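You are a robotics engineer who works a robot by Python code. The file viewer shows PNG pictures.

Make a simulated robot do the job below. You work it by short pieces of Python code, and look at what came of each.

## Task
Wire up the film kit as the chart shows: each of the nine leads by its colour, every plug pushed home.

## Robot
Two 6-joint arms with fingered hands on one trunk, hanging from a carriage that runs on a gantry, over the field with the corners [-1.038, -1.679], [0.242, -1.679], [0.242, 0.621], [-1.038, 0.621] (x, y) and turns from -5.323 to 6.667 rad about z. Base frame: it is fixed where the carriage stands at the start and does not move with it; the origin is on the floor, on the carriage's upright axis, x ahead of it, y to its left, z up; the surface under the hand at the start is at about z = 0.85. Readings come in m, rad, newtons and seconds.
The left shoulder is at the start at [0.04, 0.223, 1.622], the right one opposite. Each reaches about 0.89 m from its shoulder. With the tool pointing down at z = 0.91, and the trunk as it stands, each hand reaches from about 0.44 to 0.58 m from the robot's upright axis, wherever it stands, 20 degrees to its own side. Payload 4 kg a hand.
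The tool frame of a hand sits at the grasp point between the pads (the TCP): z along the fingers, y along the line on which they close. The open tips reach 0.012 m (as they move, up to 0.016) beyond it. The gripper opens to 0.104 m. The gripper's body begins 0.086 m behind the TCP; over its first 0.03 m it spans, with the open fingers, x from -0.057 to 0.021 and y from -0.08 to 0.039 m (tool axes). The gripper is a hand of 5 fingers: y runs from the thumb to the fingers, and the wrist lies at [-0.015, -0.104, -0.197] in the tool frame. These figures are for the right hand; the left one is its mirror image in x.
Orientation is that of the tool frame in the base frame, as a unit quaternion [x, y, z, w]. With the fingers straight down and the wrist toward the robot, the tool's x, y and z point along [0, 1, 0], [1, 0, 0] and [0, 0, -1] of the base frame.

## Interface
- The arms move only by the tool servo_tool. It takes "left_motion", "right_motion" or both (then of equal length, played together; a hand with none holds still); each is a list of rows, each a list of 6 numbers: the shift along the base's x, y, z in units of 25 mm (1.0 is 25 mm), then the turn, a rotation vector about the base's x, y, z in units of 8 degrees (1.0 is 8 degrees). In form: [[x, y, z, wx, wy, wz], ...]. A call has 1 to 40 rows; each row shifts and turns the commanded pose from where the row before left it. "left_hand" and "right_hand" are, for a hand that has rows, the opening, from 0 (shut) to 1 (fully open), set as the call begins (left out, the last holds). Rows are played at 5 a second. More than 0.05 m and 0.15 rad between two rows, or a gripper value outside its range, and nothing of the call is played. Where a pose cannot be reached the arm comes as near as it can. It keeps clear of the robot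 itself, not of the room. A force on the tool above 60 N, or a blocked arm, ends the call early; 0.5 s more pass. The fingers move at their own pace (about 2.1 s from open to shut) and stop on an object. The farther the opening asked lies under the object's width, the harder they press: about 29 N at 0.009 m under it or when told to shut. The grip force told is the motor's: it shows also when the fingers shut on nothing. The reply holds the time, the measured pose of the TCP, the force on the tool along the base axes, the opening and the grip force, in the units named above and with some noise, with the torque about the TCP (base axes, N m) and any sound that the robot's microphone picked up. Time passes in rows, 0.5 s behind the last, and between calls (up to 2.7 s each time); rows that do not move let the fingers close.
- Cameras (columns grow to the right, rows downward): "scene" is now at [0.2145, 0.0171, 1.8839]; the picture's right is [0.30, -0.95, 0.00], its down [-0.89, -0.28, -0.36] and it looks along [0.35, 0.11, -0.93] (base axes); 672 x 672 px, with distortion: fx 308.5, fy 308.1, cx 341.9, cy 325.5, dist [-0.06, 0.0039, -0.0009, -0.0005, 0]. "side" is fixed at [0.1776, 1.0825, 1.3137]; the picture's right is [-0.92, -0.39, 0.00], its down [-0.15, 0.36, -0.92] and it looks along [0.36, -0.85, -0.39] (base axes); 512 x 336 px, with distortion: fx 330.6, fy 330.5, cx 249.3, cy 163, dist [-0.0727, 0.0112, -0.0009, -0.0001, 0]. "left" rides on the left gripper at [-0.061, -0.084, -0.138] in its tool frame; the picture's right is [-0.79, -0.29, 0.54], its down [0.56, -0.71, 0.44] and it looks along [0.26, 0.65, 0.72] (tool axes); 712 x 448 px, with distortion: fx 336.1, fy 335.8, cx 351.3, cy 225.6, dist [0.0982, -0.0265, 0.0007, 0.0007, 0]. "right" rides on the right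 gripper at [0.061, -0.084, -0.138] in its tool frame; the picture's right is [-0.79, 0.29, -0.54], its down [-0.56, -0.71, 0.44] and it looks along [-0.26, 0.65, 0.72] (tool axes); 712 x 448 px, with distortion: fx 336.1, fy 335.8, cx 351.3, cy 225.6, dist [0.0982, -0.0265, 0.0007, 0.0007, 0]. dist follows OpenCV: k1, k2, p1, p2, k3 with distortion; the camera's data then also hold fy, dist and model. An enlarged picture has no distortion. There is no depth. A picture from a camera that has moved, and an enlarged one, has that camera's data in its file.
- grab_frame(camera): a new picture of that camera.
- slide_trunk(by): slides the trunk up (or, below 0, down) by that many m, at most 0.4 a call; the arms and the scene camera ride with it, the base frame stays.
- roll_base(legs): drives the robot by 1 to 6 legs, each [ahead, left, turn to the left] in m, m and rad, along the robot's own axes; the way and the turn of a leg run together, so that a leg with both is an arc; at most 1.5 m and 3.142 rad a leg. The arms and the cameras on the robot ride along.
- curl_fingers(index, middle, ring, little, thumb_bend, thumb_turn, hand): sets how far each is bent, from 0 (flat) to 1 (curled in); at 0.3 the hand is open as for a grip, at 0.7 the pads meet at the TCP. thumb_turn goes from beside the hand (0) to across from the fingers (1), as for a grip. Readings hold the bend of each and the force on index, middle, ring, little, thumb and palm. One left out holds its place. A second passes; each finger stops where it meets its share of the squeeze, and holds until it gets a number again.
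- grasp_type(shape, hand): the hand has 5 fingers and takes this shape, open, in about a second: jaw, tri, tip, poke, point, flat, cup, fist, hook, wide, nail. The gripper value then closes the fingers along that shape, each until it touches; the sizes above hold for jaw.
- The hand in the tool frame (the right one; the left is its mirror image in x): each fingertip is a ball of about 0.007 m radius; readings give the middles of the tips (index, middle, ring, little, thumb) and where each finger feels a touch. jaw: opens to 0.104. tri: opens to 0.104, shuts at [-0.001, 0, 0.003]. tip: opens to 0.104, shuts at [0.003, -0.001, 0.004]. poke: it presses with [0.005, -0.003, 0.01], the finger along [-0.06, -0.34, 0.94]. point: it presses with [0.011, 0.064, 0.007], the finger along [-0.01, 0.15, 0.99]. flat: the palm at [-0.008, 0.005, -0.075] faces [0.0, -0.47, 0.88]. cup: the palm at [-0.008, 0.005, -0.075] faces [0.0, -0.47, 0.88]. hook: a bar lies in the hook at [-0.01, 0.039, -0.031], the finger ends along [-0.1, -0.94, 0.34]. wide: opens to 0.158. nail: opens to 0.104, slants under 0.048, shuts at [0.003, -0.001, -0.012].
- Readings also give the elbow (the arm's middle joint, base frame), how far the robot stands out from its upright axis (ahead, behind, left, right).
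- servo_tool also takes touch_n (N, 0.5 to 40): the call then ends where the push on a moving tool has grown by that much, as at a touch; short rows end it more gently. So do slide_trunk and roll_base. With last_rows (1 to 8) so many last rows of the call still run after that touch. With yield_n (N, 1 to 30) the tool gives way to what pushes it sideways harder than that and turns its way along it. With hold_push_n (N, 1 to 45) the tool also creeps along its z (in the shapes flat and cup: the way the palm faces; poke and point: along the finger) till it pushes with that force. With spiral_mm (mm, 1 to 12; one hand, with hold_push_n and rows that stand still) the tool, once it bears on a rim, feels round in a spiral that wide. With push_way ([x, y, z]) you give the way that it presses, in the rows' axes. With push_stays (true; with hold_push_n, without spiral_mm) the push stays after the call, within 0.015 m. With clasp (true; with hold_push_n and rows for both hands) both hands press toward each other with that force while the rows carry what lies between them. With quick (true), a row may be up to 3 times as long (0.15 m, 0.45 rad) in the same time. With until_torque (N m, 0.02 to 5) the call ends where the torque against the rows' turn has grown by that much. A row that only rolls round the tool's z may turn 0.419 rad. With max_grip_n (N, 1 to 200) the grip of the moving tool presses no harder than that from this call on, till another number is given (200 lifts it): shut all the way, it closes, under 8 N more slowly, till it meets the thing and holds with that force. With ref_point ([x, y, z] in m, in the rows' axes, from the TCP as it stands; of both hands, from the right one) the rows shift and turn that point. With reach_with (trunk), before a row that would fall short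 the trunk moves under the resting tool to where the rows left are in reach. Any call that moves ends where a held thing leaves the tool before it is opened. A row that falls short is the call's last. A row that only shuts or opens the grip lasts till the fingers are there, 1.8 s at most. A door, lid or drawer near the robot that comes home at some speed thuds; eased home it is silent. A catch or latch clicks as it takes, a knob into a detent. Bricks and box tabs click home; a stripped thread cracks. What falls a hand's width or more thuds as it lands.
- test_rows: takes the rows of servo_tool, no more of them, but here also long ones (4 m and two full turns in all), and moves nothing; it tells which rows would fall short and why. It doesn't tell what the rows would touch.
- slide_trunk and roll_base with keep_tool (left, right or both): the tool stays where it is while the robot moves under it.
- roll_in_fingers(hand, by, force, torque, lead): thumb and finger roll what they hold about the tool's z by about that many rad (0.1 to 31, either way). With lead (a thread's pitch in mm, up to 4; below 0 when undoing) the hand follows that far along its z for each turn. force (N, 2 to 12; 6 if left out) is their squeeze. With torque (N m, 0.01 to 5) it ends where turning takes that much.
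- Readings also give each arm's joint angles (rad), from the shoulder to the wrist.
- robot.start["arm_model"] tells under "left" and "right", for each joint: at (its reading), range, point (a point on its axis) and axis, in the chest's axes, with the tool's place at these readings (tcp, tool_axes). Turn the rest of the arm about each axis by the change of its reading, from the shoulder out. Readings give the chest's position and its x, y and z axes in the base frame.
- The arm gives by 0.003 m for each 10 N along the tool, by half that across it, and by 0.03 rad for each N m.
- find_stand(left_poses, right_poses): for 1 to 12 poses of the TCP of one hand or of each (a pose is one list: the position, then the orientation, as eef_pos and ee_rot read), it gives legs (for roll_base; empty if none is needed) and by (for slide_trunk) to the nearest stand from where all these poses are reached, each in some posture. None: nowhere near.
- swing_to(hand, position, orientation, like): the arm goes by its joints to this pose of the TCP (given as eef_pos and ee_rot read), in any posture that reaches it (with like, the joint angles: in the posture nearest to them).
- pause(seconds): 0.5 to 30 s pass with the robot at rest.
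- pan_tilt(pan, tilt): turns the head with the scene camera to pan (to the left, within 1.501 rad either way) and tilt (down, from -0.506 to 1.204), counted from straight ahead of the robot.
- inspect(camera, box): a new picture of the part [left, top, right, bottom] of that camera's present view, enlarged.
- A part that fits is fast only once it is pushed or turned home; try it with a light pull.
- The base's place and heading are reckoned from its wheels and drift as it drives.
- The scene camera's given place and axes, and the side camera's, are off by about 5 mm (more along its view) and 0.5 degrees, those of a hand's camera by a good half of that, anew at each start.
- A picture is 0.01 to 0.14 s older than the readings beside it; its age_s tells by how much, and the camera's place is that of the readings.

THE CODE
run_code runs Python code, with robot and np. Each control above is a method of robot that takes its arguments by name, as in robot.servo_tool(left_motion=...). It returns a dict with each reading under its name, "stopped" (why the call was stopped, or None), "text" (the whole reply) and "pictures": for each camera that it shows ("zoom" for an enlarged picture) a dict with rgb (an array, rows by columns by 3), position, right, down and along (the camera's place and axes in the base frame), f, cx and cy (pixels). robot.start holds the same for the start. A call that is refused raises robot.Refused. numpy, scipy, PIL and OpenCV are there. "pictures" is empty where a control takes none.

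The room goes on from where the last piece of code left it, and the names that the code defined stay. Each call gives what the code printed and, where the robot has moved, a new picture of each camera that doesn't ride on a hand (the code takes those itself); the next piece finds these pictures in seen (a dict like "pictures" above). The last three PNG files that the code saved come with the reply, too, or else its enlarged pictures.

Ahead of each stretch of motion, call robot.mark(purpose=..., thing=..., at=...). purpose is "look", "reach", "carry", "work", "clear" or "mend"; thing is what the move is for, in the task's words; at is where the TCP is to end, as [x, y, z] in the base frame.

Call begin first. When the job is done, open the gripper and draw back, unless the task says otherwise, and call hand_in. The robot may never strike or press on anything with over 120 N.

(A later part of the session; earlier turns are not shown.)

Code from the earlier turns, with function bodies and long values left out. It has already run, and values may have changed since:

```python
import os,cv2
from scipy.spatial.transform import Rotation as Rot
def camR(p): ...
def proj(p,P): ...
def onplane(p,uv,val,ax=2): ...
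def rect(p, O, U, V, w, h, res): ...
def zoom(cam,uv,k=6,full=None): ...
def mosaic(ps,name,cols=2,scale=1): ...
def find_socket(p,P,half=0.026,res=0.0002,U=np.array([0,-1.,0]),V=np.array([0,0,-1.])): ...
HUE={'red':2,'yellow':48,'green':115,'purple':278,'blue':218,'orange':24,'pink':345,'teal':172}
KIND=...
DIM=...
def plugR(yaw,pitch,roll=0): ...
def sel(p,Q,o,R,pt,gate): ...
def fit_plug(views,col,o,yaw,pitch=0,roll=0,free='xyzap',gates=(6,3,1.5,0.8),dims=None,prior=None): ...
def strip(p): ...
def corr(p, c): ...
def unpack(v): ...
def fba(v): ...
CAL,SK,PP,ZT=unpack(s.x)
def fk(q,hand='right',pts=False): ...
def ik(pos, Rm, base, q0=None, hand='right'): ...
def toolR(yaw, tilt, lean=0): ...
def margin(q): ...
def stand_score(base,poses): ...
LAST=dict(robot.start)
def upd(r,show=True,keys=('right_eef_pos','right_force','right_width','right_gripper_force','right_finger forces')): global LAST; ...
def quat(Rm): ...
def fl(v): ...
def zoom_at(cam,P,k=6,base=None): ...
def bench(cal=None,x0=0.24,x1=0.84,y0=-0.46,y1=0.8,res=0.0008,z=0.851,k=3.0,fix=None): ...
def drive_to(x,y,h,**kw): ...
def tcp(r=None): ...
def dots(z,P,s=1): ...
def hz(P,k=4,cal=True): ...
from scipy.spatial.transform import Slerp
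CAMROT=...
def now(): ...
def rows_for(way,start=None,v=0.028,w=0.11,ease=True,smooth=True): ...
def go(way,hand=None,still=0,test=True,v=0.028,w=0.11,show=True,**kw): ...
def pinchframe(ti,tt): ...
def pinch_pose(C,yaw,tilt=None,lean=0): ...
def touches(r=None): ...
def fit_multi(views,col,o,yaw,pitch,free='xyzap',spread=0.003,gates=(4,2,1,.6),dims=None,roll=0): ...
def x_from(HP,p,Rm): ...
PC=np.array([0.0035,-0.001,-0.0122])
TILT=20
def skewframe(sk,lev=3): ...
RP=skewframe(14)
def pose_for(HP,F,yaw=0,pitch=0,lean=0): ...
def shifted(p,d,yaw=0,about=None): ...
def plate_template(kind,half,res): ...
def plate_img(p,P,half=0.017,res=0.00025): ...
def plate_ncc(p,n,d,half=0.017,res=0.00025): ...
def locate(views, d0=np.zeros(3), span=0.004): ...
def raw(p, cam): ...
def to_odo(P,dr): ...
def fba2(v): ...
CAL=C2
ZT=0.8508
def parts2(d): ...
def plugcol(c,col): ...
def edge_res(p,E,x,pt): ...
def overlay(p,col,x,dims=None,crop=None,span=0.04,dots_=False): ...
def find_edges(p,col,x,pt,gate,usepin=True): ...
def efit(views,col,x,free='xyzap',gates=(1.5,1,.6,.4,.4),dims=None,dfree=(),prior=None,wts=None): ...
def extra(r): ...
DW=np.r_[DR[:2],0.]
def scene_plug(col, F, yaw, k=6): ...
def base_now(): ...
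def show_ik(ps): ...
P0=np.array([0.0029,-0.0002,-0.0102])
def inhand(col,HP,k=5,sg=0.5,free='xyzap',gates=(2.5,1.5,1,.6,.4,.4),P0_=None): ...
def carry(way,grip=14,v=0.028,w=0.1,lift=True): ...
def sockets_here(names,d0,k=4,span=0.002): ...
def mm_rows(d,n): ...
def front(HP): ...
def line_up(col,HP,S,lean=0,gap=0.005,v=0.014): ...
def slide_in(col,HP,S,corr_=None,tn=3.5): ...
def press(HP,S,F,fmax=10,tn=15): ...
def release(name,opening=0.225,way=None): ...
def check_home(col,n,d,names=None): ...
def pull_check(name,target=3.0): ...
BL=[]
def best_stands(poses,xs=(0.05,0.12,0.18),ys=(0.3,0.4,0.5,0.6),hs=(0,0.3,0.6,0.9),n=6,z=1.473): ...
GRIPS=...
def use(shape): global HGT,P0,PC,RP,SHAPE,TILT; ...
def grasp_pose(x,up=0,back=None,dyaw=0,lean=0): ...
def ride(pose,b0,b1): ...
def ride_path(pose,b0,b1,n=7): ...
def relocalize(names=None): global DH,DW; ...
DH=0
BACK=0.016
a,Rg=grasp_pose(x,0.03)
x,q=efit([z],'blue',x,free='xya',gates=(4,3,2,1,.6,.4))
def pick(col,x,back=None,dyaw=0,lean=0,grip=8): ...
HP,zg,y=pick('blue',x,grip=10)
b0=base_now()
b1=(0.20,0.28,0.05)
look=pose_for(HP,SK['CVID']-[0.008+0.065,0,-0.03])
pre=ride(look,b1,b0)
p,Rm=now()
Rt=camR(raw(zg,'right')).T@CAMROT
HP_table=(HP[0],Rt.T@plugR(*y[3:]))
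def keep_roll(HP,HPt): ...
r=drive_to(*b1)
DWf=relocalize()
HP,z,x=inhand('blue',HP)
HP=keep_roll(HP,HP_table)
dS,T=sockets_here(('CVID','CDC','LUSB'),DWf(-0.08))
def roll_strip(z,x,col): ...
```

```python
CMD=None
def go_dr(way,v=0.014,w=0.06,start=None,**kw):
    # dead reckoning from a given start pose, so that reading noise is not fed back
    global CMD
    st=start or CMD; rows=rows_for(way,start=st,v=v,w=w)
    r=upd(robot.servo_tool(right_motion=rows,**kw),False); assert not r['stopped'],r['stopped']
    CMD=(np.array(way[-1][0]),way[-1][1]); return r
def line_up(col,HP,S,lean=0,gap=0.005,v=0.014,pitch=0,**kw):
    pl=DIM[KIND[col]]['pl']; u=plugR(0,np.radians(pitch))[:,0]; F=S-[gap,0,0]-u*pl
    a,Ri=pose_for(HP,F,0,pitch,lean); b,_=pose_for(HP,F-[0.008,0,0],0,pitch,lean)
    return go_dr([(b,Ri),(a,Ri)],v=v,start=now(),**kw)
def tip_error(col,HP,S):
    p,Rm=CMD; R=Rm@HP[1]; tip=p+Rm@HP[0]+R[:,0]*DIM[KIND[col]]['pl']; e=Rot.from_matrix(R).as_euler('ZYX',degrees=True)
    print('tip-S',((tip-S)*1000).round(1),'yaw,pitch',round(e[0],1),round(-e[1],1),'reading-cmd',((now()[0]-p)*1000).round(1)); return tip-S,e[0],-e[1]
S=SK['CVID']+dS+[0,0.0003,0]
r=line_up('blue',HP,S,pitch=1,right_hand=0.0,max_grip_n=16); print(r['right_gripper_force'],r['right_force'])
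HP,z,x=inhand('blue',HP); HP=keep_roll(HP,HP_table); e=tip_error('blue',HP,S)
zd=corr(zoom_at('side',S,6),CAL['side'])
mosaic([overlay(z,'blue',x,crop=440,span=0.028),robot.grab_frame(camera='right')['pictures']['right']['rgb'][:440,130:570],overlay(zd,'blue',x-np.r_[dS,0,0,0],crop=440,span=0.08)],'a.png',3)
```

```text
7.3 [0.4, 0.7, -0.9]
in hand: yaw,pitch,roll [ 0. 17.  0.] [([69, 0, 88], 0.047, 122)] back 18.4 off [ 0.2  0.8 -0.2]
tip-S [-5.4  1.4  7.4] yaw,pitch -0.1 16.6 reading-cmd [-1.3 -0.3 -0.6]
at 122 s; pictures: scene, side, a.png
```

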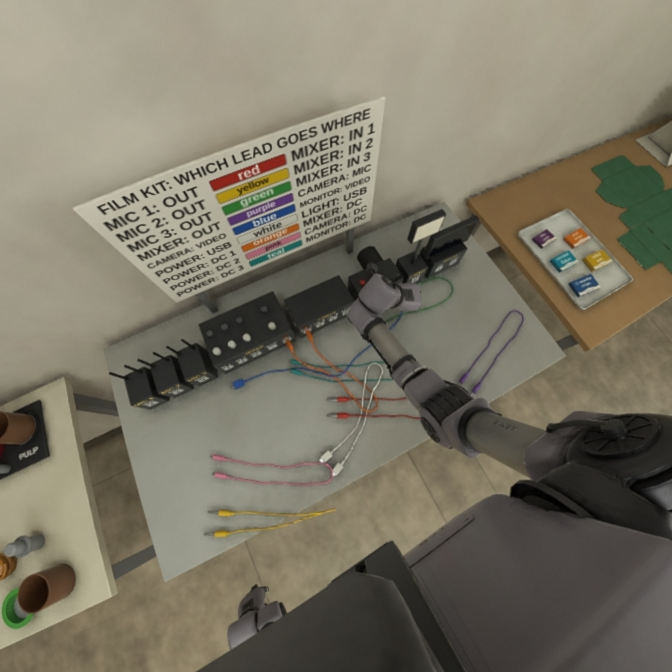

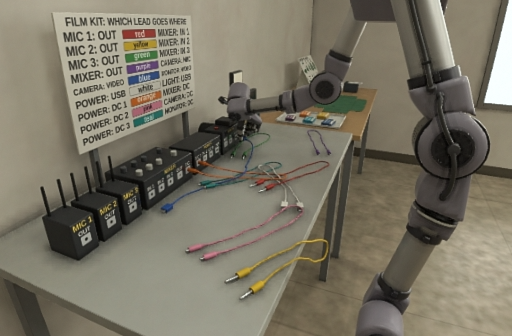

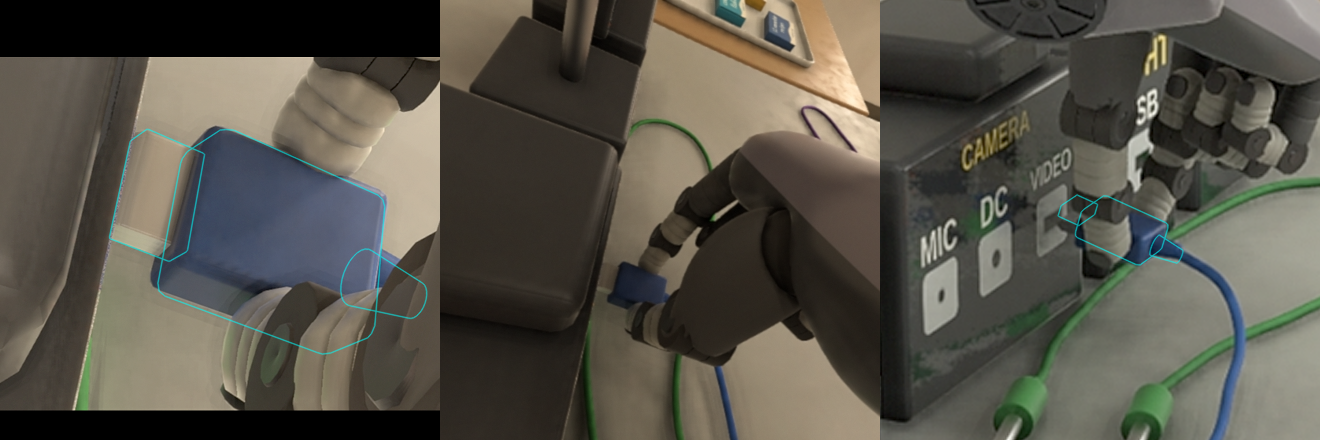

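```python
def plugcol(c,col):
    hsv=cv2.cvtColor(np.clip(c,0,255).reshape(-1,1,3).astype('float32')/255,cv2.COLOR_RGB2HSV)[:,0]
    if col=='white': return hsv[:,1]<0.4
    dh=np.abs((hsv[:,0]-HUE[col]+180)%360-180); s0={'pink':0.27,'orange':0.5,'yellow':0.5,'red':0.42,'blue':0.1,'purple':0.15,'teal':0.15}.get(col,0.3)
    return (dh<{'orange':16,'yellow':16,'red':16,'pink':28,'green':35}.get(col,50))&(hsv[:,1]>s0)
p,Rm=now()
for nm,P in (('IP',(0.012,-0.024,-0.016)),('MCP',(0.018,-0.038,-0.045)),('thenar',(0.024,-0.035,-0.075)),('indexPIP',(0.02,0.03,-0.035))): print(nm,((p+Rm@np.array(P)-S)*1000).round(0))
zds=shifted(corr(zoom_at('side',S,6),CAL['side']),dS)
for pit in (10,15,20):
    x0=x.copy(); x0[4]=np.radians(pit); x0[:3]=p+Rm@(P0+[0,0.001,0])+0.0178*plugR(0,x0[4])[:,0]
    x1,q=efit([z],'blue',x0,gates=(3,2,1.5,1,.6,.4)); x2,q2=efit([z,zds],'blue',x1,gates=(2,1.5,1,.6,.4))
    for y_,q_ in ((x1,q),(x2,q2)): print(np.degrees(y_[3:]).round(1),q_,'tip-S',((y_[:3]+0.0088*plugR(*y_[3:])[:,0]-S)*1000).round(1),'pinch',(Rm.T@(y_[:3]-0.0178*plugR(*y_[3:])[:,0]-p)*1000).round(1))
mosaic([overlay(z,'blue',x2,crop=500,span=0.028),overlay(zds,'blue',x2,crop=500,span=0.04)],'a.png',2)
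```

```text
IP [-23.  23.  21.]
MCP [-20.  36.  51.]
thenar [-21.  32.  82.]
indexPIP [-31. -31.  40.]
[-0.4 13.4  0. ] [([122, 4, 91], 0.05, 168)] tip-S [-7.  -1.1  2.6] pinch [2.4 1.7 6.9]
[-4.5  7.6  0. ] [([150, 2, 76], 0.066, 156), ([56, 14, 24], 0.148, 42)] tip-S [-5.8 -2.3  1.1] pinch [3.2 0.9 6. ]
[-0.4 13.6  0. ] [([122, 1, 91], 0.05, 167)] tip-S [-7.  -1.1  2.7] pinch [2.4 1.7 6.9]
[-4.5  7.6  0. ] [([150, 2, 75], 0.062, 155), ([56, 14, 24], 0.139, 43)] tip-S [-5.8 -2.3  1. ] pinch [3.2 0.9 6. ]
[-0.5 13.6  0. ] [([123, 2, 91], 0.052, 168)] tip-S [-7.  -1.1  2.6] pinch [2.4 1.7 6.9]
[-4.5  7.6  0. ] [([150, 2, 76], 0.063, 153), ([56, 14, 24], 0.158, 41)] tip-S [-5.8 -2.3  1. ] pinch [3.2 0.9 6. ]
at 123 s; pictures: a.png
```

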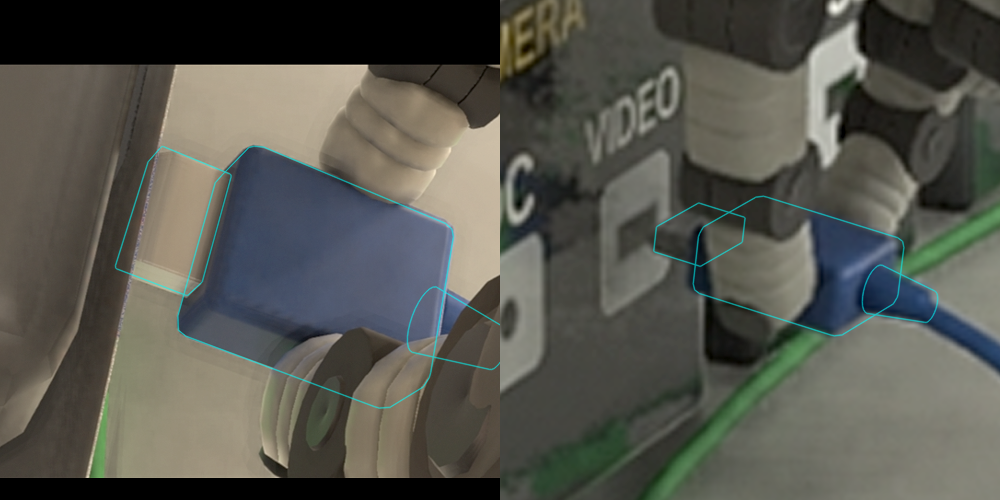

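```python
HP=(Rm.T@(x2[:3]-p),Rm.T@plugR(*x2[3:]))
def about_tip(col,HP,tip,dyaw=0,dpitch=0):
    p,Rm=CMD; t=HP[0]+HP[1][:,0]*DIM[KIND[col]]['pl']
    Rn=Rot.from_euler('z',dyaw,degrees=True).as_matrix()@Rot.from_euler('y',-dpitch,degrees=True).as_matrix()@Rm
    return np.array(tip)-Rn@t,Rn
e,yw,pt=tip_error('blue',HP,S)
r=go_dr([about_tip('blue',HP,S-[0.002,0,0],dyaw=-yw)],v=0.002,w=0.03)
def inhand2(col,HP,S,d,k=5,gates=(2.5,1.5,1,.6,.4)):
    p,Rm=now(); x0=x_from(HP,p,Rm); z=hz(x0[:3]-[0.008,0,0],k); zd=shifted(corr(zoom_at('side',S-d-[0.02,0,0],6),CAL['side']),d+(p-CMD[0]))
    x,q=efit([z,zd],col,x0,gates=gates); print(np.degrees(x[3:]).round(1),q)
    return (Rm.T@(x[:3]-p),Rm.T@plugR(*x[3:])),[overlay(z,col,x,crop=450,span=0.028),overlay(zd,col,x,crop=450,span=0.04)]
HP,T=inhand2('blue',HP,S,dS); e,yw,pt=tip_error('blue',HP,S); mosaic(T,'a.png',2)
```

```text
tip-S [-4.6 -2.1  1.4] yaw,pitch -4.6 7.2 reading-cmd [-1.2 -0.3 -0.6]
[2.8 9.1 0.1] [([90, 8, 91], 0.066, 155), ([52, 18, 34], 0.072, 62)]
tip-S [-3.7  1.4  1.1] yaw,pitch 2.9 8.7 reading-cmd [-2.2 -0.6 -0.3]
at 126 s; pictures: scene, side, a.png
```

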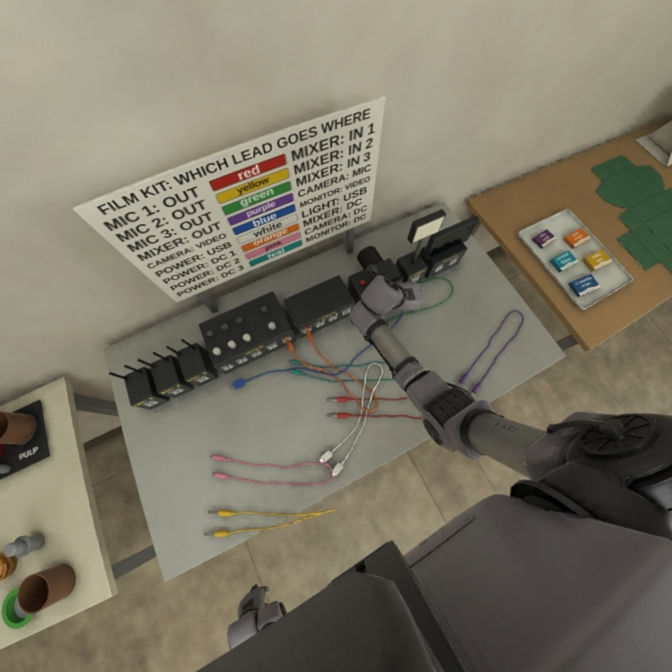

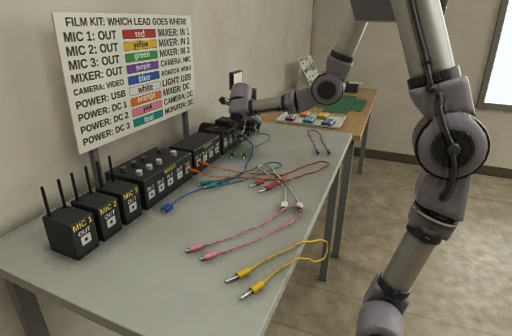

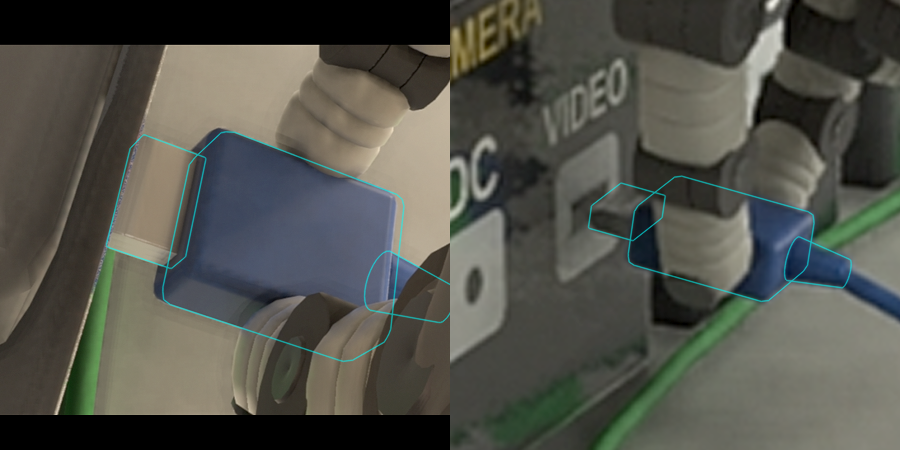

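```python
_fe2=find_edges
NOPIN=[False]
def find_edges(p,col,x,pt,gate,usepin=True):
    out=_fe2(p,col,x,pt,gate,usepin)
    if NOPIN[0] and p['rgb'].shape[1]==712: out[2]=np.zeros((0,2))
    return out
NOPIN[0]=True
p,Rm=now(); x0=x_from(HP,p,Rm); z=hz(x0[:3]-[0.008,0,0],5); zd=shifted(corr(zoom_at('side',SK['CVID']-[0.02,0,0],6),CAL['side']),dS+(p-CMD[0])*0.5)
x0[0]+=0.001
for fr,vs in (('xyzap',[z]),('xyzapr',[z]),('xyzap',[z,zd]),('xyzapr',[z,zd])):
    x,q=efit(vs,'blue',x0,free=fr,gates=(2.5,1.5,1,.6,.4,.4)); print(fr,np.degrees(x[3:]).round(1),q,'tip-S',((x[:3]+0.0088*plugR(*x[3:])[:,0]-S)*1000).round(1),'pinch',(Rm.T@(x[:3]-0.0178*plugR(*x[3:])[:,0]-p)*1000).round(1))
print(touches(),LAST['right_force'])
mosaic([overlay(z,'blue',x,crop=500,span=0.028),overlay(zd,'blue',x,crop=500,span=0.035)],'a.png',2)
```

```text
xyzap [-0.1  9.8  0.1] [([143, 3, 0], 0.016, 125)] tip-S [-4.1 -1.   0.6] pinch [3.4 1.2 6.3]
xyzapr [-1.6 10.2  4.2] [([153, 2, 0], 0.071, 108)] tip-S [-4.1 -1.3  1.1] pinch [3.4 0.7 6.1]
xyzap [ 0.1 10.6  0.1] [([136, 8, 0], 0.028, 128), ([54, 17, 28], 0.114, 52)] tip-S [-4.1 -0.8  1.2] pinch [3.5 1.  6.1]
xyzapr [ 0.5 10.9 -0.9] [([135, 8, 0], 0.027, 130), ([54, 17, 27], 0.098, 62)] tip-S [-4.1 -0.7  1.3] pinch [3.5 1.1 6.2]
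[array([0.0054, 0.0091, 0.0032]), array([ 0.0004, -0.0117,  0.0034])] [0.1, 0.7, -0.9]
at 128 s; pictures: a.png
```

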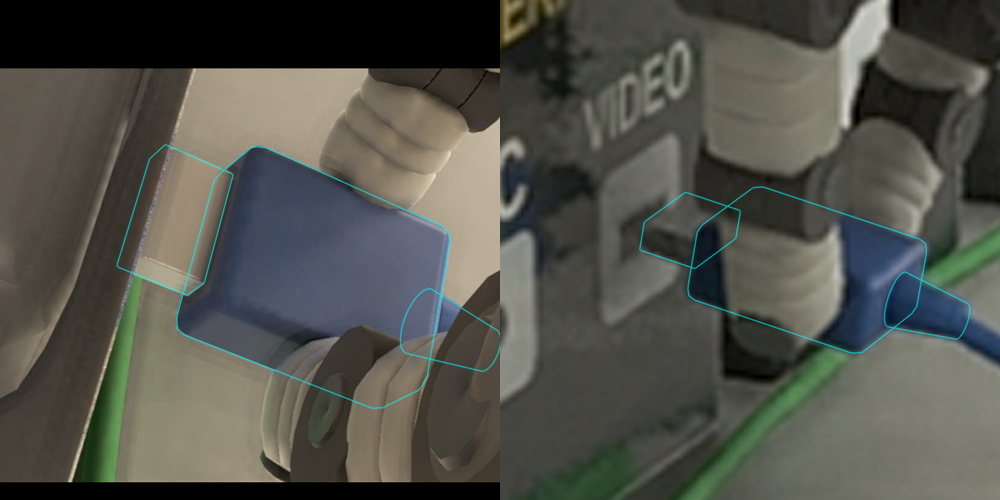

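```python
HP=(Rm.T@(x[:3]-p),Rm.T@plugR(*x[3:])); p_a=p.copy()
robot.mark(purpose='work',thing='push the blue plug home in CAMERA VIDEO',at=fl(p+[0.012,0,0.004]))
r=upd(robot.servo_tool(right_motion=mm_rows([2,0.4,-0.8],2)+mm_rows([4.5,0,0.3],5),touch_n=2.0)); print(extra(r))
p,Rm=now(); print((p-p_a)*1000); x0=x_from(HP,p,Rm); z=hz(x0[:3]-[0.008,0,0],5); zd=shifted(corr(zoom_at('side',SK['CVID']-[0.02,0,0],6),CAL['side']),dS)
x,q=efit([z,zd],'blue',x0,gates=(2.5,1.5,1,.6,.4,.4)); print(np.degrees(x[3:]).round(1),q,'tip-S',((x[:3]+0.0088*plugR(*x[3:])[:,0]-S)*1000).round(1))
mosaic([overlay(z,'blue',x,crop=450,span=0.028),overlay(zd,'blue',x,crop=450,span=0.035)],'a.png',2)
```

```text
t 130.4 stop stopped in row 7 (right hand): the force on the tool changed by as much as was asked; the commanded pose now lies on the row's line, as far along as the tool got eef_pos=[0.7028, -0.0774, 0.8913] force=[-0.1, -0.6, -0.6] width=0.0169 gripper_force=8.4 finger forces=[8.4, 0.1, 0.0, 0.0, 7.9, 0.0]
[]
[ 6.2564  0.0694 -2.0208]
[ 2.1 12.6 -1. ] [([111, 10, 0], 0.055, 108), ([51, 20, 30], 0.16, 38)] tip-S [ 1.7 -0.6 -0. ]
at 131 s; pictures: scene, side, a.png
```

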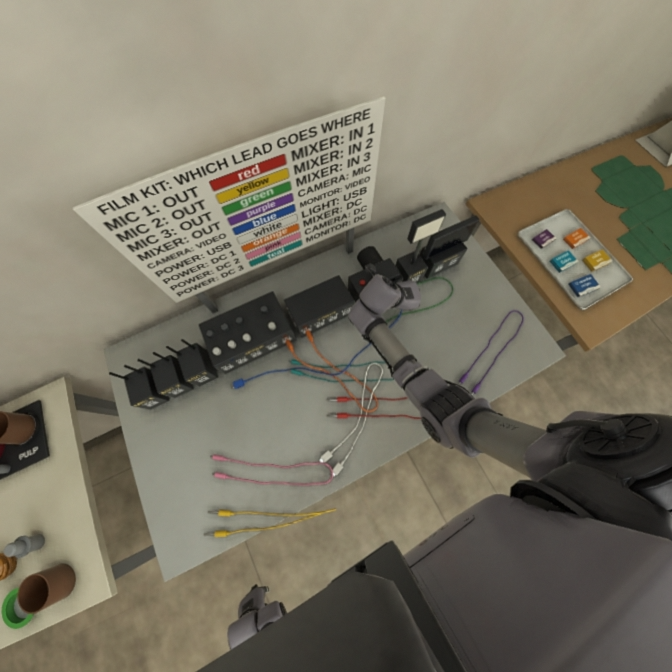

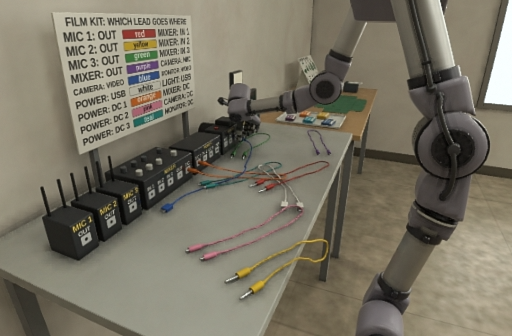

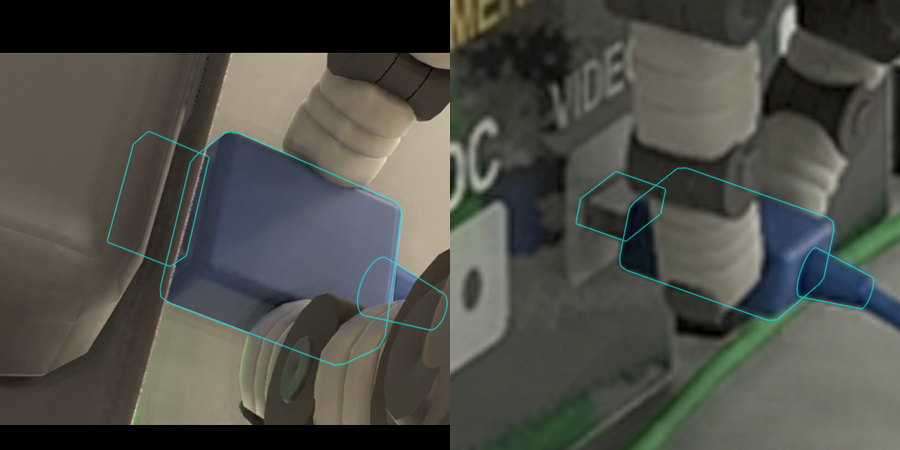

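```python
p_a=p.copy()
r=upd(robot.servo_tool(right_motion=mm_rows([1.8,0.3,5.2],5)+mm_rows([5,0,0.3],5),touch_n=4.0)); print(extra(r))
p,Rm=now(); print((p-p_a)*1000); x0=x_from(HP,p,Rm); C=x0[:3]-0.0178*plugR(*x0[3:])[:,0]; x0[4]=0.02; x0[:3]=C+[0.0178,0,0]
z=hz(x0[:3]-[0.012,0,0],5); zd=shifted(corr(zoom_at('side',SK['CVID']-[0.02,0,0],6),CAL['side']),dS)
x,q=efit([z,zd],'blue',x0,gates=(2.5,1.5,1,.6,.4,.4)); print(np.degrees(x[3:]).round(1),q,'front-S',((x[:3]-S)*1000).round(1),((x0[:3]-S)*1000).round(1))
mosaic([overlay(z,'blue',x,crop=450,span=0.028),overlay(zd,'blue',x,crop=450,span=0.035)],'a.png',2)
```

```text
t 132.8 stop stopped in row 9 (right hand): the force on the tool changed by as much as was asked; the commanded pose now lies on the row's line, as far along as the tool got eef_pos=[0.7057, -0.0769, 0.8965] force=[-2.4, -2.0, -0.8] width=0.0168 gripper_force=15.6 finger forces=[15.3, 0.1, 0.0, 0.1, 13.9, 0.1]
[]
[1.6838 1.6923 6.5347]
[ 4.  -1.  -1.1] [([113, 11, 0], 0.033, 119), ([52, 14, 23], 0.25, 33)] front-S [-6.9  0.6  0.6] [-4.5  0.9  0.8]
at 133 s; pictures: scene, side, a.png
```

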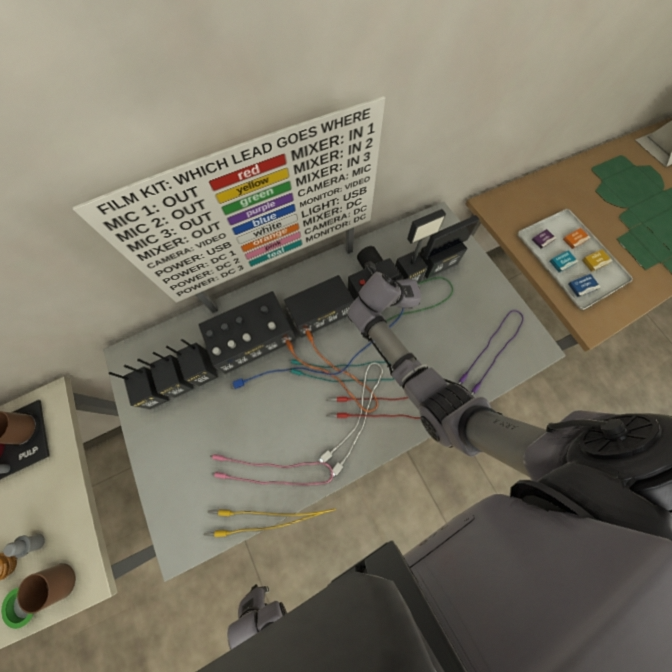

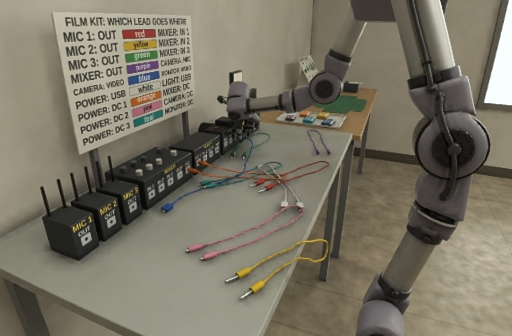

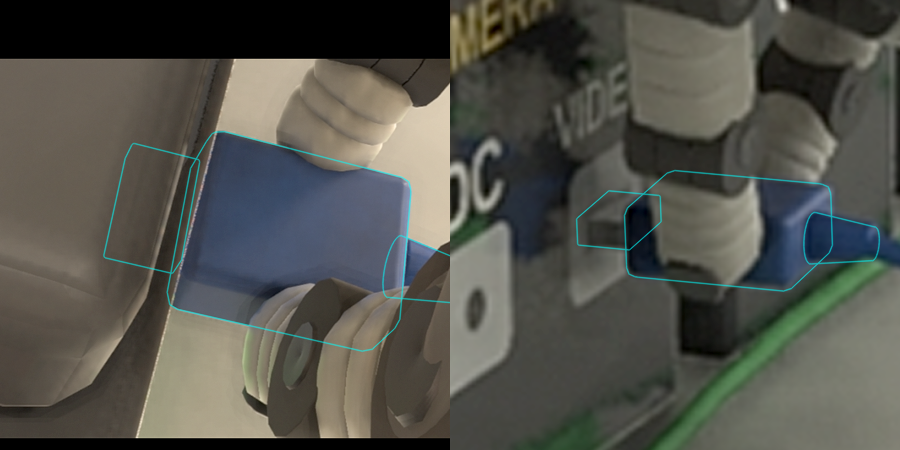

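```python
HP=(Rm.T@(x[:3]-p),Rm.T@plugR(*x[3:]))
rows=[[0.01,-0.004,-0.006,0,0,-1.5/8]]*2
r=upd(robot.servo_tool(right_motion=rows+mm_rows([12,0,2.2],10),touch_n=13)); print(extra(r))
p,Rm=now(); x0=x_from(HP,p,Rm)
z=hz(x0[:3]-[0.014,0,0],5); zd=shifted(corr(zoom_at('side',SK['CVID']-[0.02,0,0],6),CAL['side']),dS)
x,q=efit([z,zd],'blue',x0,gates=(3,2.5,1.5,1,.6,.4,.4)); print(np.degrees(x[3:]).round(1),q,'front-S',((x[:3]-S)*1000).round(1),((x0[:3]-S)*1000).round(1))
mosaic([overlay(z,'blue',x,crop=450,span=0.028),overlay(zd,'blue',np.r_[S,0,0,0],crop=450,span=0.035)],'a.png',2)
```

```text
t 135.4 stop None eef_pos=[0.7126, -0.0771, 0.8973] force=[-10.4, 0.5, 0.1] width=0.0168 gripper_force=16.4 finger forces=[14.7, 0.0, 0.0, 0.1, 15.0, 0.0]
['heard: snap']
[ 1.7 -3.3 -1.1] [([45, 9, 0], 0.019, 52), ([53, 15, 23], 0.198, 35)] front-S [-0.2 -0.2 -0.4] [ 0.9 -0.2  0.5]
at 136 s; pictures: scene, side, a.png
```

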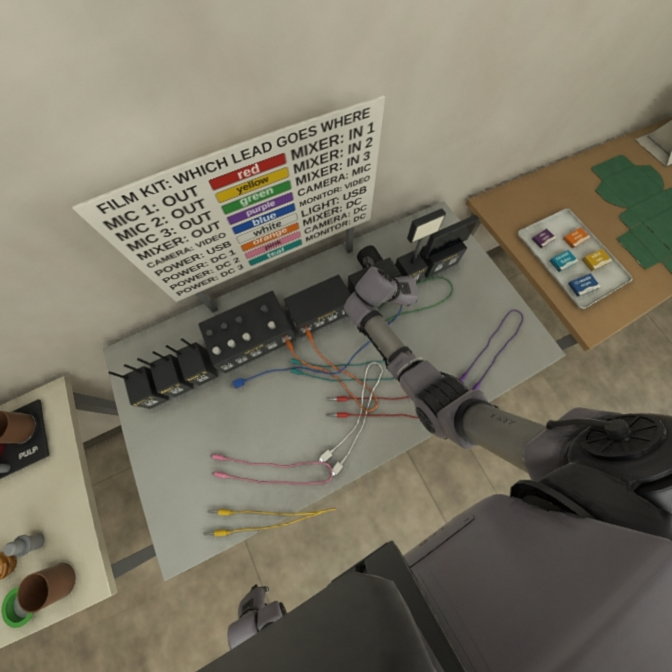

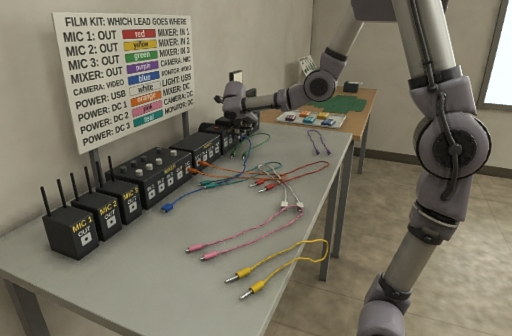

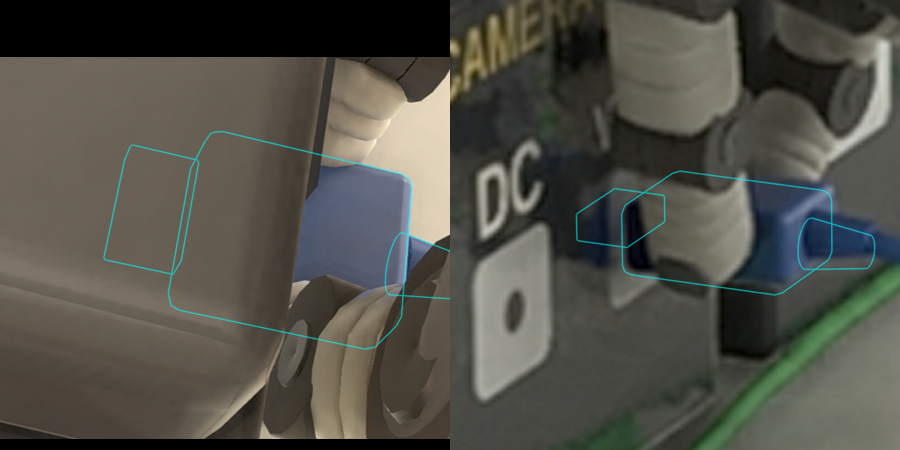

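```python
NOPIN[0]=False
def ease(kx=0.66,kz=0.2,extra_z=0):
    f=np.array(LAST['right_force']); d=np.array([kx*f[0]+0.2*f[2],0.25*f[1],kz*f[0]+0.25*f[2]+extra_z])
    r=upd(robot.servo_tool(right_motion=mm_rows(d,4)+[[0,0,0,0,0,0]]),False); print('eased',r['right_force'],extra(r))
def check_home(col,n,d,k=6):
    S=SK[n]+d; NOPIN[0]=True; z=hz(S+[-0.012,0,0],k); x,q=efit([z],col,np.r_[S-[0.0005,0,0],0,0.02,0],gates=(2,1.5,1,.6,.4)); NOPIN[0]=False
    print('home: front-S',((x[:3]-S)*1000).round(1),np.degrees(x[3:5]).round(1),q)
    zd=corr(zoom_at('side',SK[n],6),CAL['side'])
    return [(255*(z['rgb'][25:425,130:580]/255.)**0.7).astype('uint8'),overlay(zd,col,np.r_[SK[n],0,0,0],crop=400,span=0.035)]
def bench_now(x0=0.28,x1=0.78,y0=-0.42,y1=0.72,res=0.001): bench(x0=x0,x1=x1,y0=y0,y1=y1,res=res,fix=lambda q:shifted(corr(q,CAL['scene']),-DW)).save('top.png')
ease(extra_z=-0.7)
release('blue plug in CAMERA VIDEO',0.29,way=[[-0.008,0,0.018],[-0.06,0.0,0.05]])
mosaic(check_home('blue','CVID',dS),'a.png',2); bench_now()
```

```text
eased [-2.1, -0.5, -1.9] []
t 140.2 stop None eef_pos=[0.6496, -0.0784, 0.9483] force=[-0.2, -1.4, 0.1] width=0.0296 gripper_force=0.1 finger forces=[0.0, 0.0, 0.1, 0.0, 0.0, 0.0]
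[]
home: front-S [-0.4  0.4  2.2] [-0.4 -0.3] [([244, 53, 0], 0.039, 226)]
at 140 s; pictures: scene, side, a.png, top.png
```

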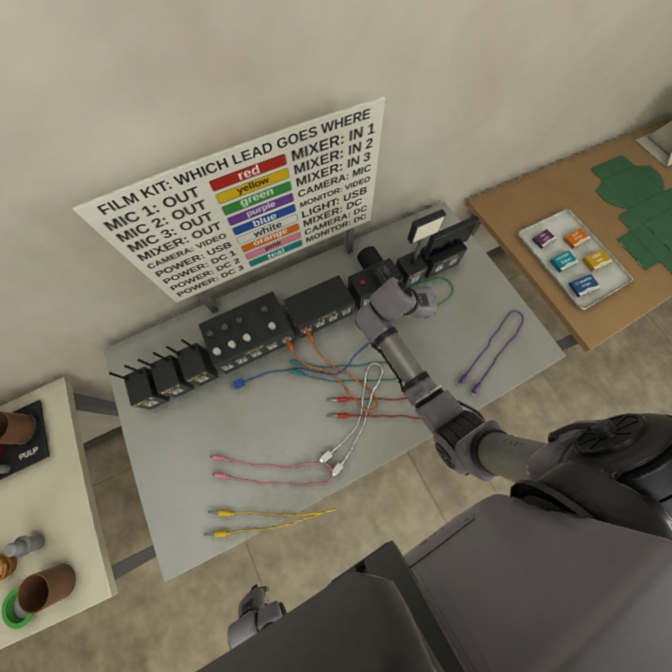

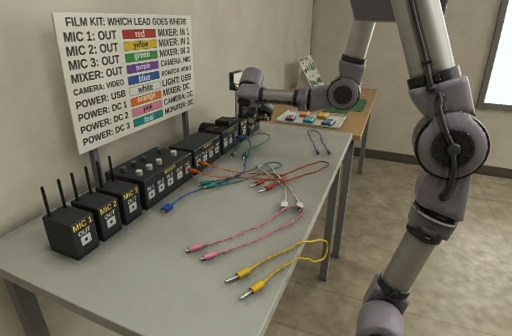

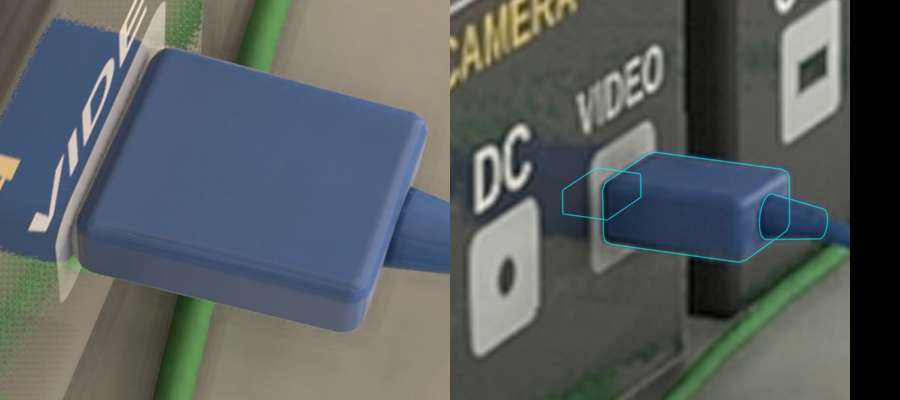

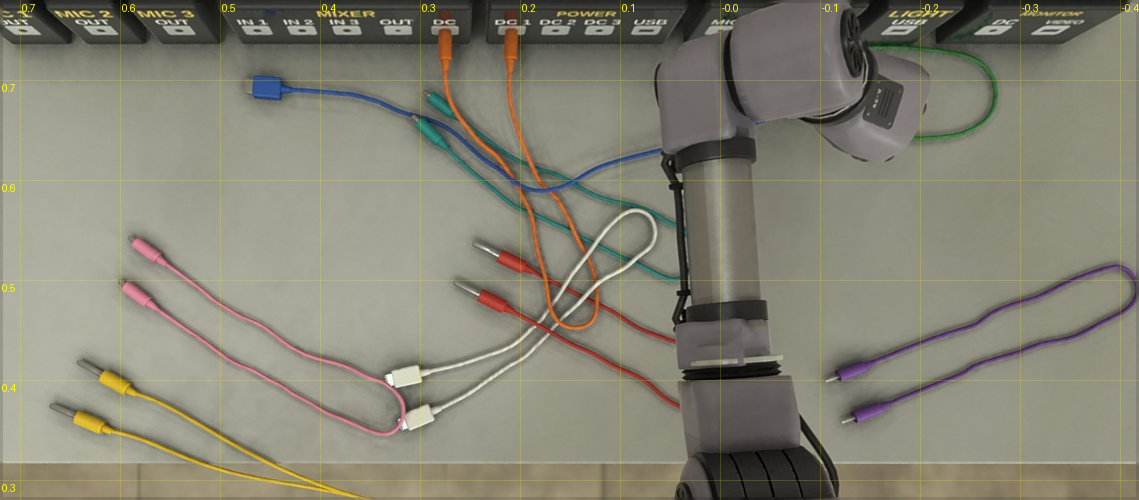

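```python
x,q,z=scene_plug('blue',np.array([0.694,0.468])+DW[:2],87); print(x,np.degrees(x[3]),q); xw=x.copy(); xw[:3]-=DW
b0=base_now(); b1=(0.10,0.55,0.33); print(ride_path(now(),b0,b1).round(3).T)
xo=xw.copy(); xo[0]-=0.014
print(ik(*grasp_pose(xo),(*b1,1.473)))
robot.mark(purpose='reach',thing='blue lead, second plug',at=fl(grasp_pose(xo)[0]))
drive_to(*b1); DWf=relocalize()
x=xw.copy(); x[:3]+=DWf(x[1]); xo=x.copy(); xo[0]-=0.018; a,Rg=grasp_pose(xo,0.035)
p,Rm=now(); print(p)
r=go([(a+[-0.012,-0.01,0.035],Rg),(a,Rg)],hand=0.53,v=0.025,w=0.12)
z=hz(x[:3]-0.008*plugR(x[3],0)[:,0],3.5); x,q=efit([z],'blue',x,free='xya',gates=(4,3,2,1,.6,.4)); print(x,np.degrees(x[3]),q,LAST['right_fingertips'])
p,Rm=now(); print(p+np.array(LAST['right_fingertips'])[[0,4]]@Rm.T)
mosaic([robot.grab_frame(camera='right')['pictures']['right'],cv2.resize(zoom_at('side',p,4)['rgb'],None,fx=1.34,fy=1.34)],'a.png',2,0.9)
```

```text
[0.6892 0.4643 0.8567 1.4925 0.     0.    ] 85.51646220265678 [([150, 29, 58], 0.055, 184)]
[[ 0.651  0.654  0.654  0.651  0.645  0.637  0.625]
 [-0.078 -0.012  0.054  0.119  0.185  0.25   0.314]
 [ 0.204  0.191  0.177  0.16   0.142  0.122  0.1  ]]
(array([ 0.0512,  0.0442,  0.    ,  1.3063, -0.0588, -0.6799,  0.8184]), 8.740085104768214e-10)
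t 142.7 stop None eef_pos=[0.6253, 0.3135, 0.9473] force=[-0.5, -0.6, -0.7] width=0.0296 robot x, y, heading=[0.0985, 0.5447, 0.335]
drift [-1.8  0.9  0. ] heading 0.0003 n 14
[0.6244 0.3132 0.9468]
t 145.9 stop None eef_pos=[0.6716, 0.4449, 0.8936] force=[-0.1, -1.0, 0.0] width=0.0538 gripper_force=0.0 finger forces=[0.0, 0.1, 0.0, 0.0, 0.1, 0.0]
[0.6893 0.4692 0.8567 1.498  0.     0.    ] 85.82687113914774 [([244, 49, 85], 0.063, 298)] [[0.0092, 0.0336, 0.004], [-0.01, -0.0042, -0.047], [-0.0261, -0.0065, -0.0553], [-0.0432, -0.0103, -0.0619], [0.0002, -0.0351, 0.0031]]
[[0.7053 0.4478 0.8917]
 [0.6371 0.4597 0.8939]]
at 146 s; pictures: scene, side, a.png
```

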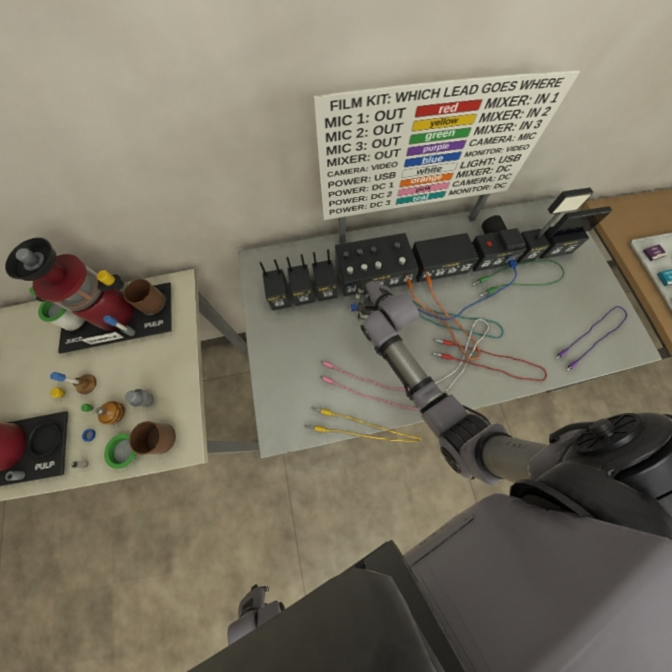

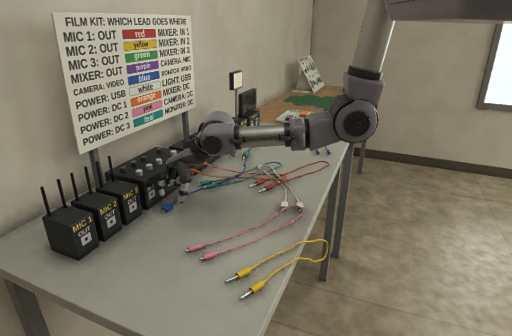

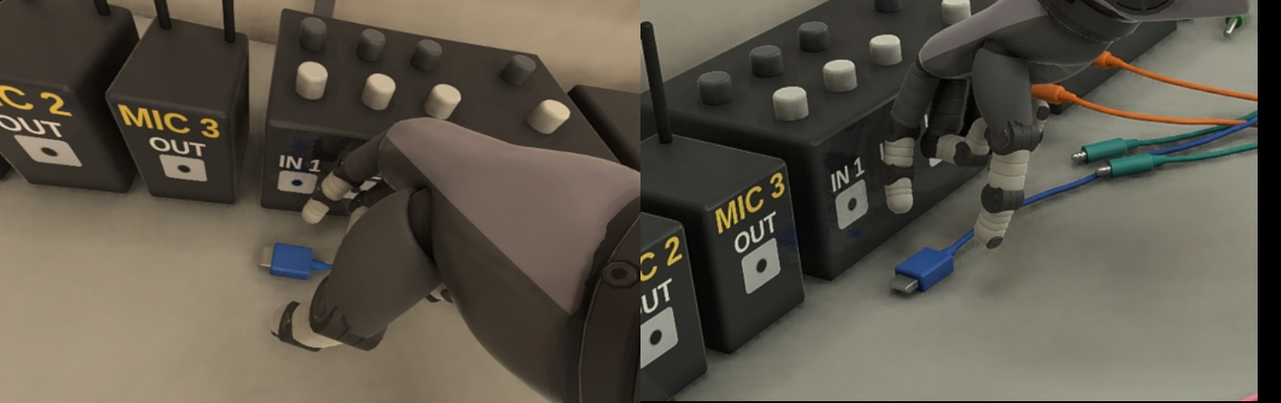

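```python
xo=x.copy(); xo[0]-=0.0132; xo[1]+=0.001
def pick(col,x,back=None,dyaw=0,lean=0,grip=8,nshut=5,hmax=0.0108):
    a,Rg=grasp_pose(x,0.004,back,dyaw,lean)
    rows=rows_for([(a,Rg)],v=0.007,ease=False)+[[0,0,-0.06,0,0,0]]*7
    r=upd(robot.servo_tool(right_motion=rows,touch_n=2.5),False)
    p,Rm=now(); P=p+np.array(LAST['right_fingertips'])@Rm.T; print('down: tips above bench',((P[[0,4],2]-ZT)*1000).round(1),r['right_finger forces'],bool(r['stopped']))
    if (P[[0,4],2]-ZT).mean()>hmax: raise RuntimeError('stopped high')
    r=upd(robot.servo_tool(right_motion=[[0,0,0,0,0,0]]*nshut,right_hand=0.0,max_grip_n=grip,hold_push_n=3 if SHAPE=='nail' else 2,push_way=[0,0,-1]))
    p,Rm=now(); d=DIM[KIND[col]]; C=p+Rm@P0; u=plugR(x[3],0)[:,0]; x0=x.copy(); x0[:2]=(C+u*(back or BACK))[:2]
    z=hz(x0[:3]+u*(d['pl']-0.024)/2,4.5); best=None
    for dy in (0,0.1,-0.1):
        y,q=efit([z],col,x0+[0,0,0,dy,0,0],free='xya',gates=(4,3,2,1,.6,.4))
        if best is None or q[0][2]>best[1][0][2]: best=(y,q)
        if q[0][2]>170: break
    y,q=best; HP=(Rm.T@(y[:3]-p),Rm.T@plugR(*y[3:])); print('gripped',HP[0],HP[1][:,0],q,touches(),'tips',((p+np.array(LAST['right_fingertips'])[[0,4]]@Rm.T)[:,2]-ZT).round(4))
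    return HP,z,y
HP,zg,y=pick('blue',xo,grip=10,nshut=8)
mosaic([overlay(zg,'blue',y,crop=448,span=0.028)],'a.png',1)
```

```text
down: tips above bench [7.4 9.8] [0.8, 0.0, 0.1, 0.0, 0.0, 0.0] True
t 151.7 stop None eef_pos=[0.6767, 0.4462, 0.8618] force=[-0.3, -0.6, 2.9] width=0.0139 gripper_force=9.2 finger forces=[6.5, 0.0, 0.1, 0.0, 8.7, 0.1]
gripped [ 0.0159 -0.0057  0.0112] [ 0.864  -0.3278  0.3821] [([134, 13, 99], 0.085, 197)] [array([0.0046, 0.0078, 0.0041]), array([ 0.0005, -0.0143,  0.0062])] tips [0.0073 0.008 ]
at 152 s; pictures: scene, side, a.png
```

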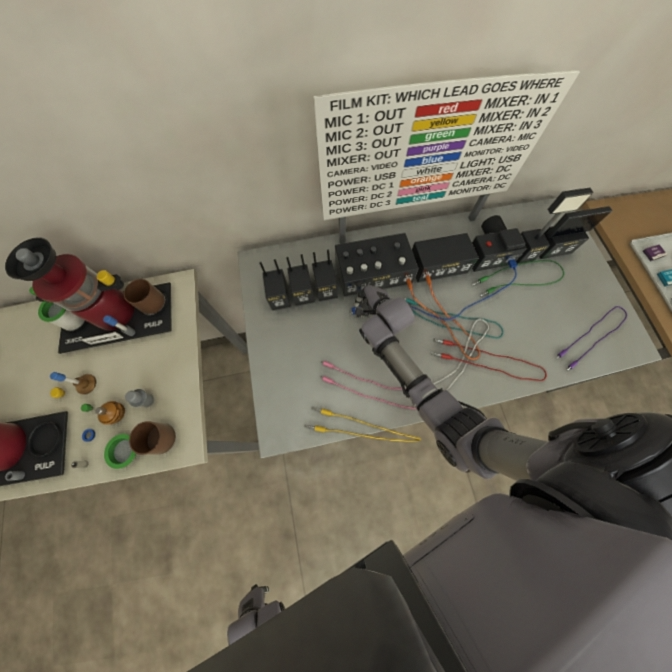

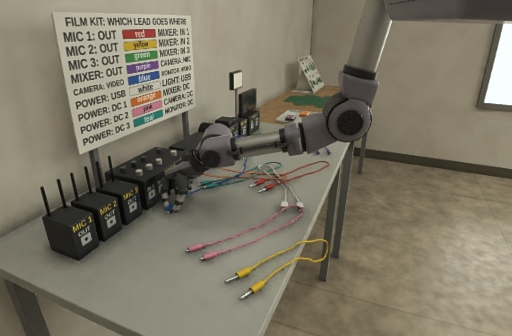

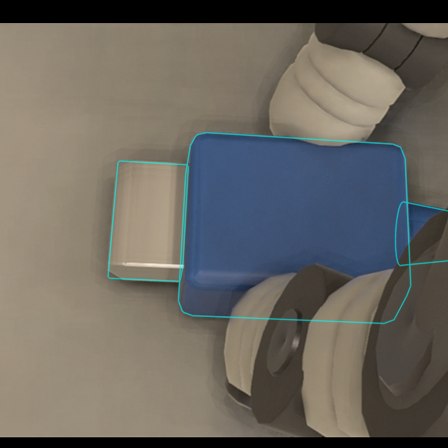

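```python
HP_table=HP
b0=base_now(); b1=(0.20,0.06,0.05)
look=pose_for(HP,SK['NVID']-[0.009+0.065,0,-0.07]); pre=ride(look,b1,b0); print(pre[0],ride_path(pre,b0,b1).round(3).T); show_ik([pre])
robot.mark(purpose='carry',thing='blue lead, second plug, to MONITOR VIDEO',at=fl(pose_for(HP,SK['NVID'])[0]))
p,Rm=now(); carry([(p+[-0.015,-0.015,0.05],None),(p+[-0.03,-0.05,0.1],Slerp([0,1],Rot.from_matrix([Rm,pre[1]]))(0.3).as_matrix()),pre],grip=14,v=0.022,w=0.1)
mosaic([cv2.resize(zoom_at('side',[0.64,0.27,0.89],4)['rgb'],None,fx=1.5,fy=1.5)],'a.png',1)
```

```text
[0.6229 0.3204 0.9646] [[ 0.623  0.638  0.648  0.654  0.654  0.65   0.64 ]
 [ 0.32   0.217  0.113  0.009 -0.095 -0.199 -0.303]
 [ 0.098  0.125  0.148  0.167  0.182  0.193  0.2  ]]
[-0.02 -0.02  0.    1.61 -0.7  -1.52  2.11] 0.0
t 156.2 stop None eef_pos=[0.6222, 0.3228, 0.9638] force=[-0.1, 0.4, 0.3] width=0.0138 gripper_force=6.4 finger forces=[6.5, 0.1, 0.1, 0.0, 6.5, 0.0]
at 156 s; pictures: scene, side, a.png
```

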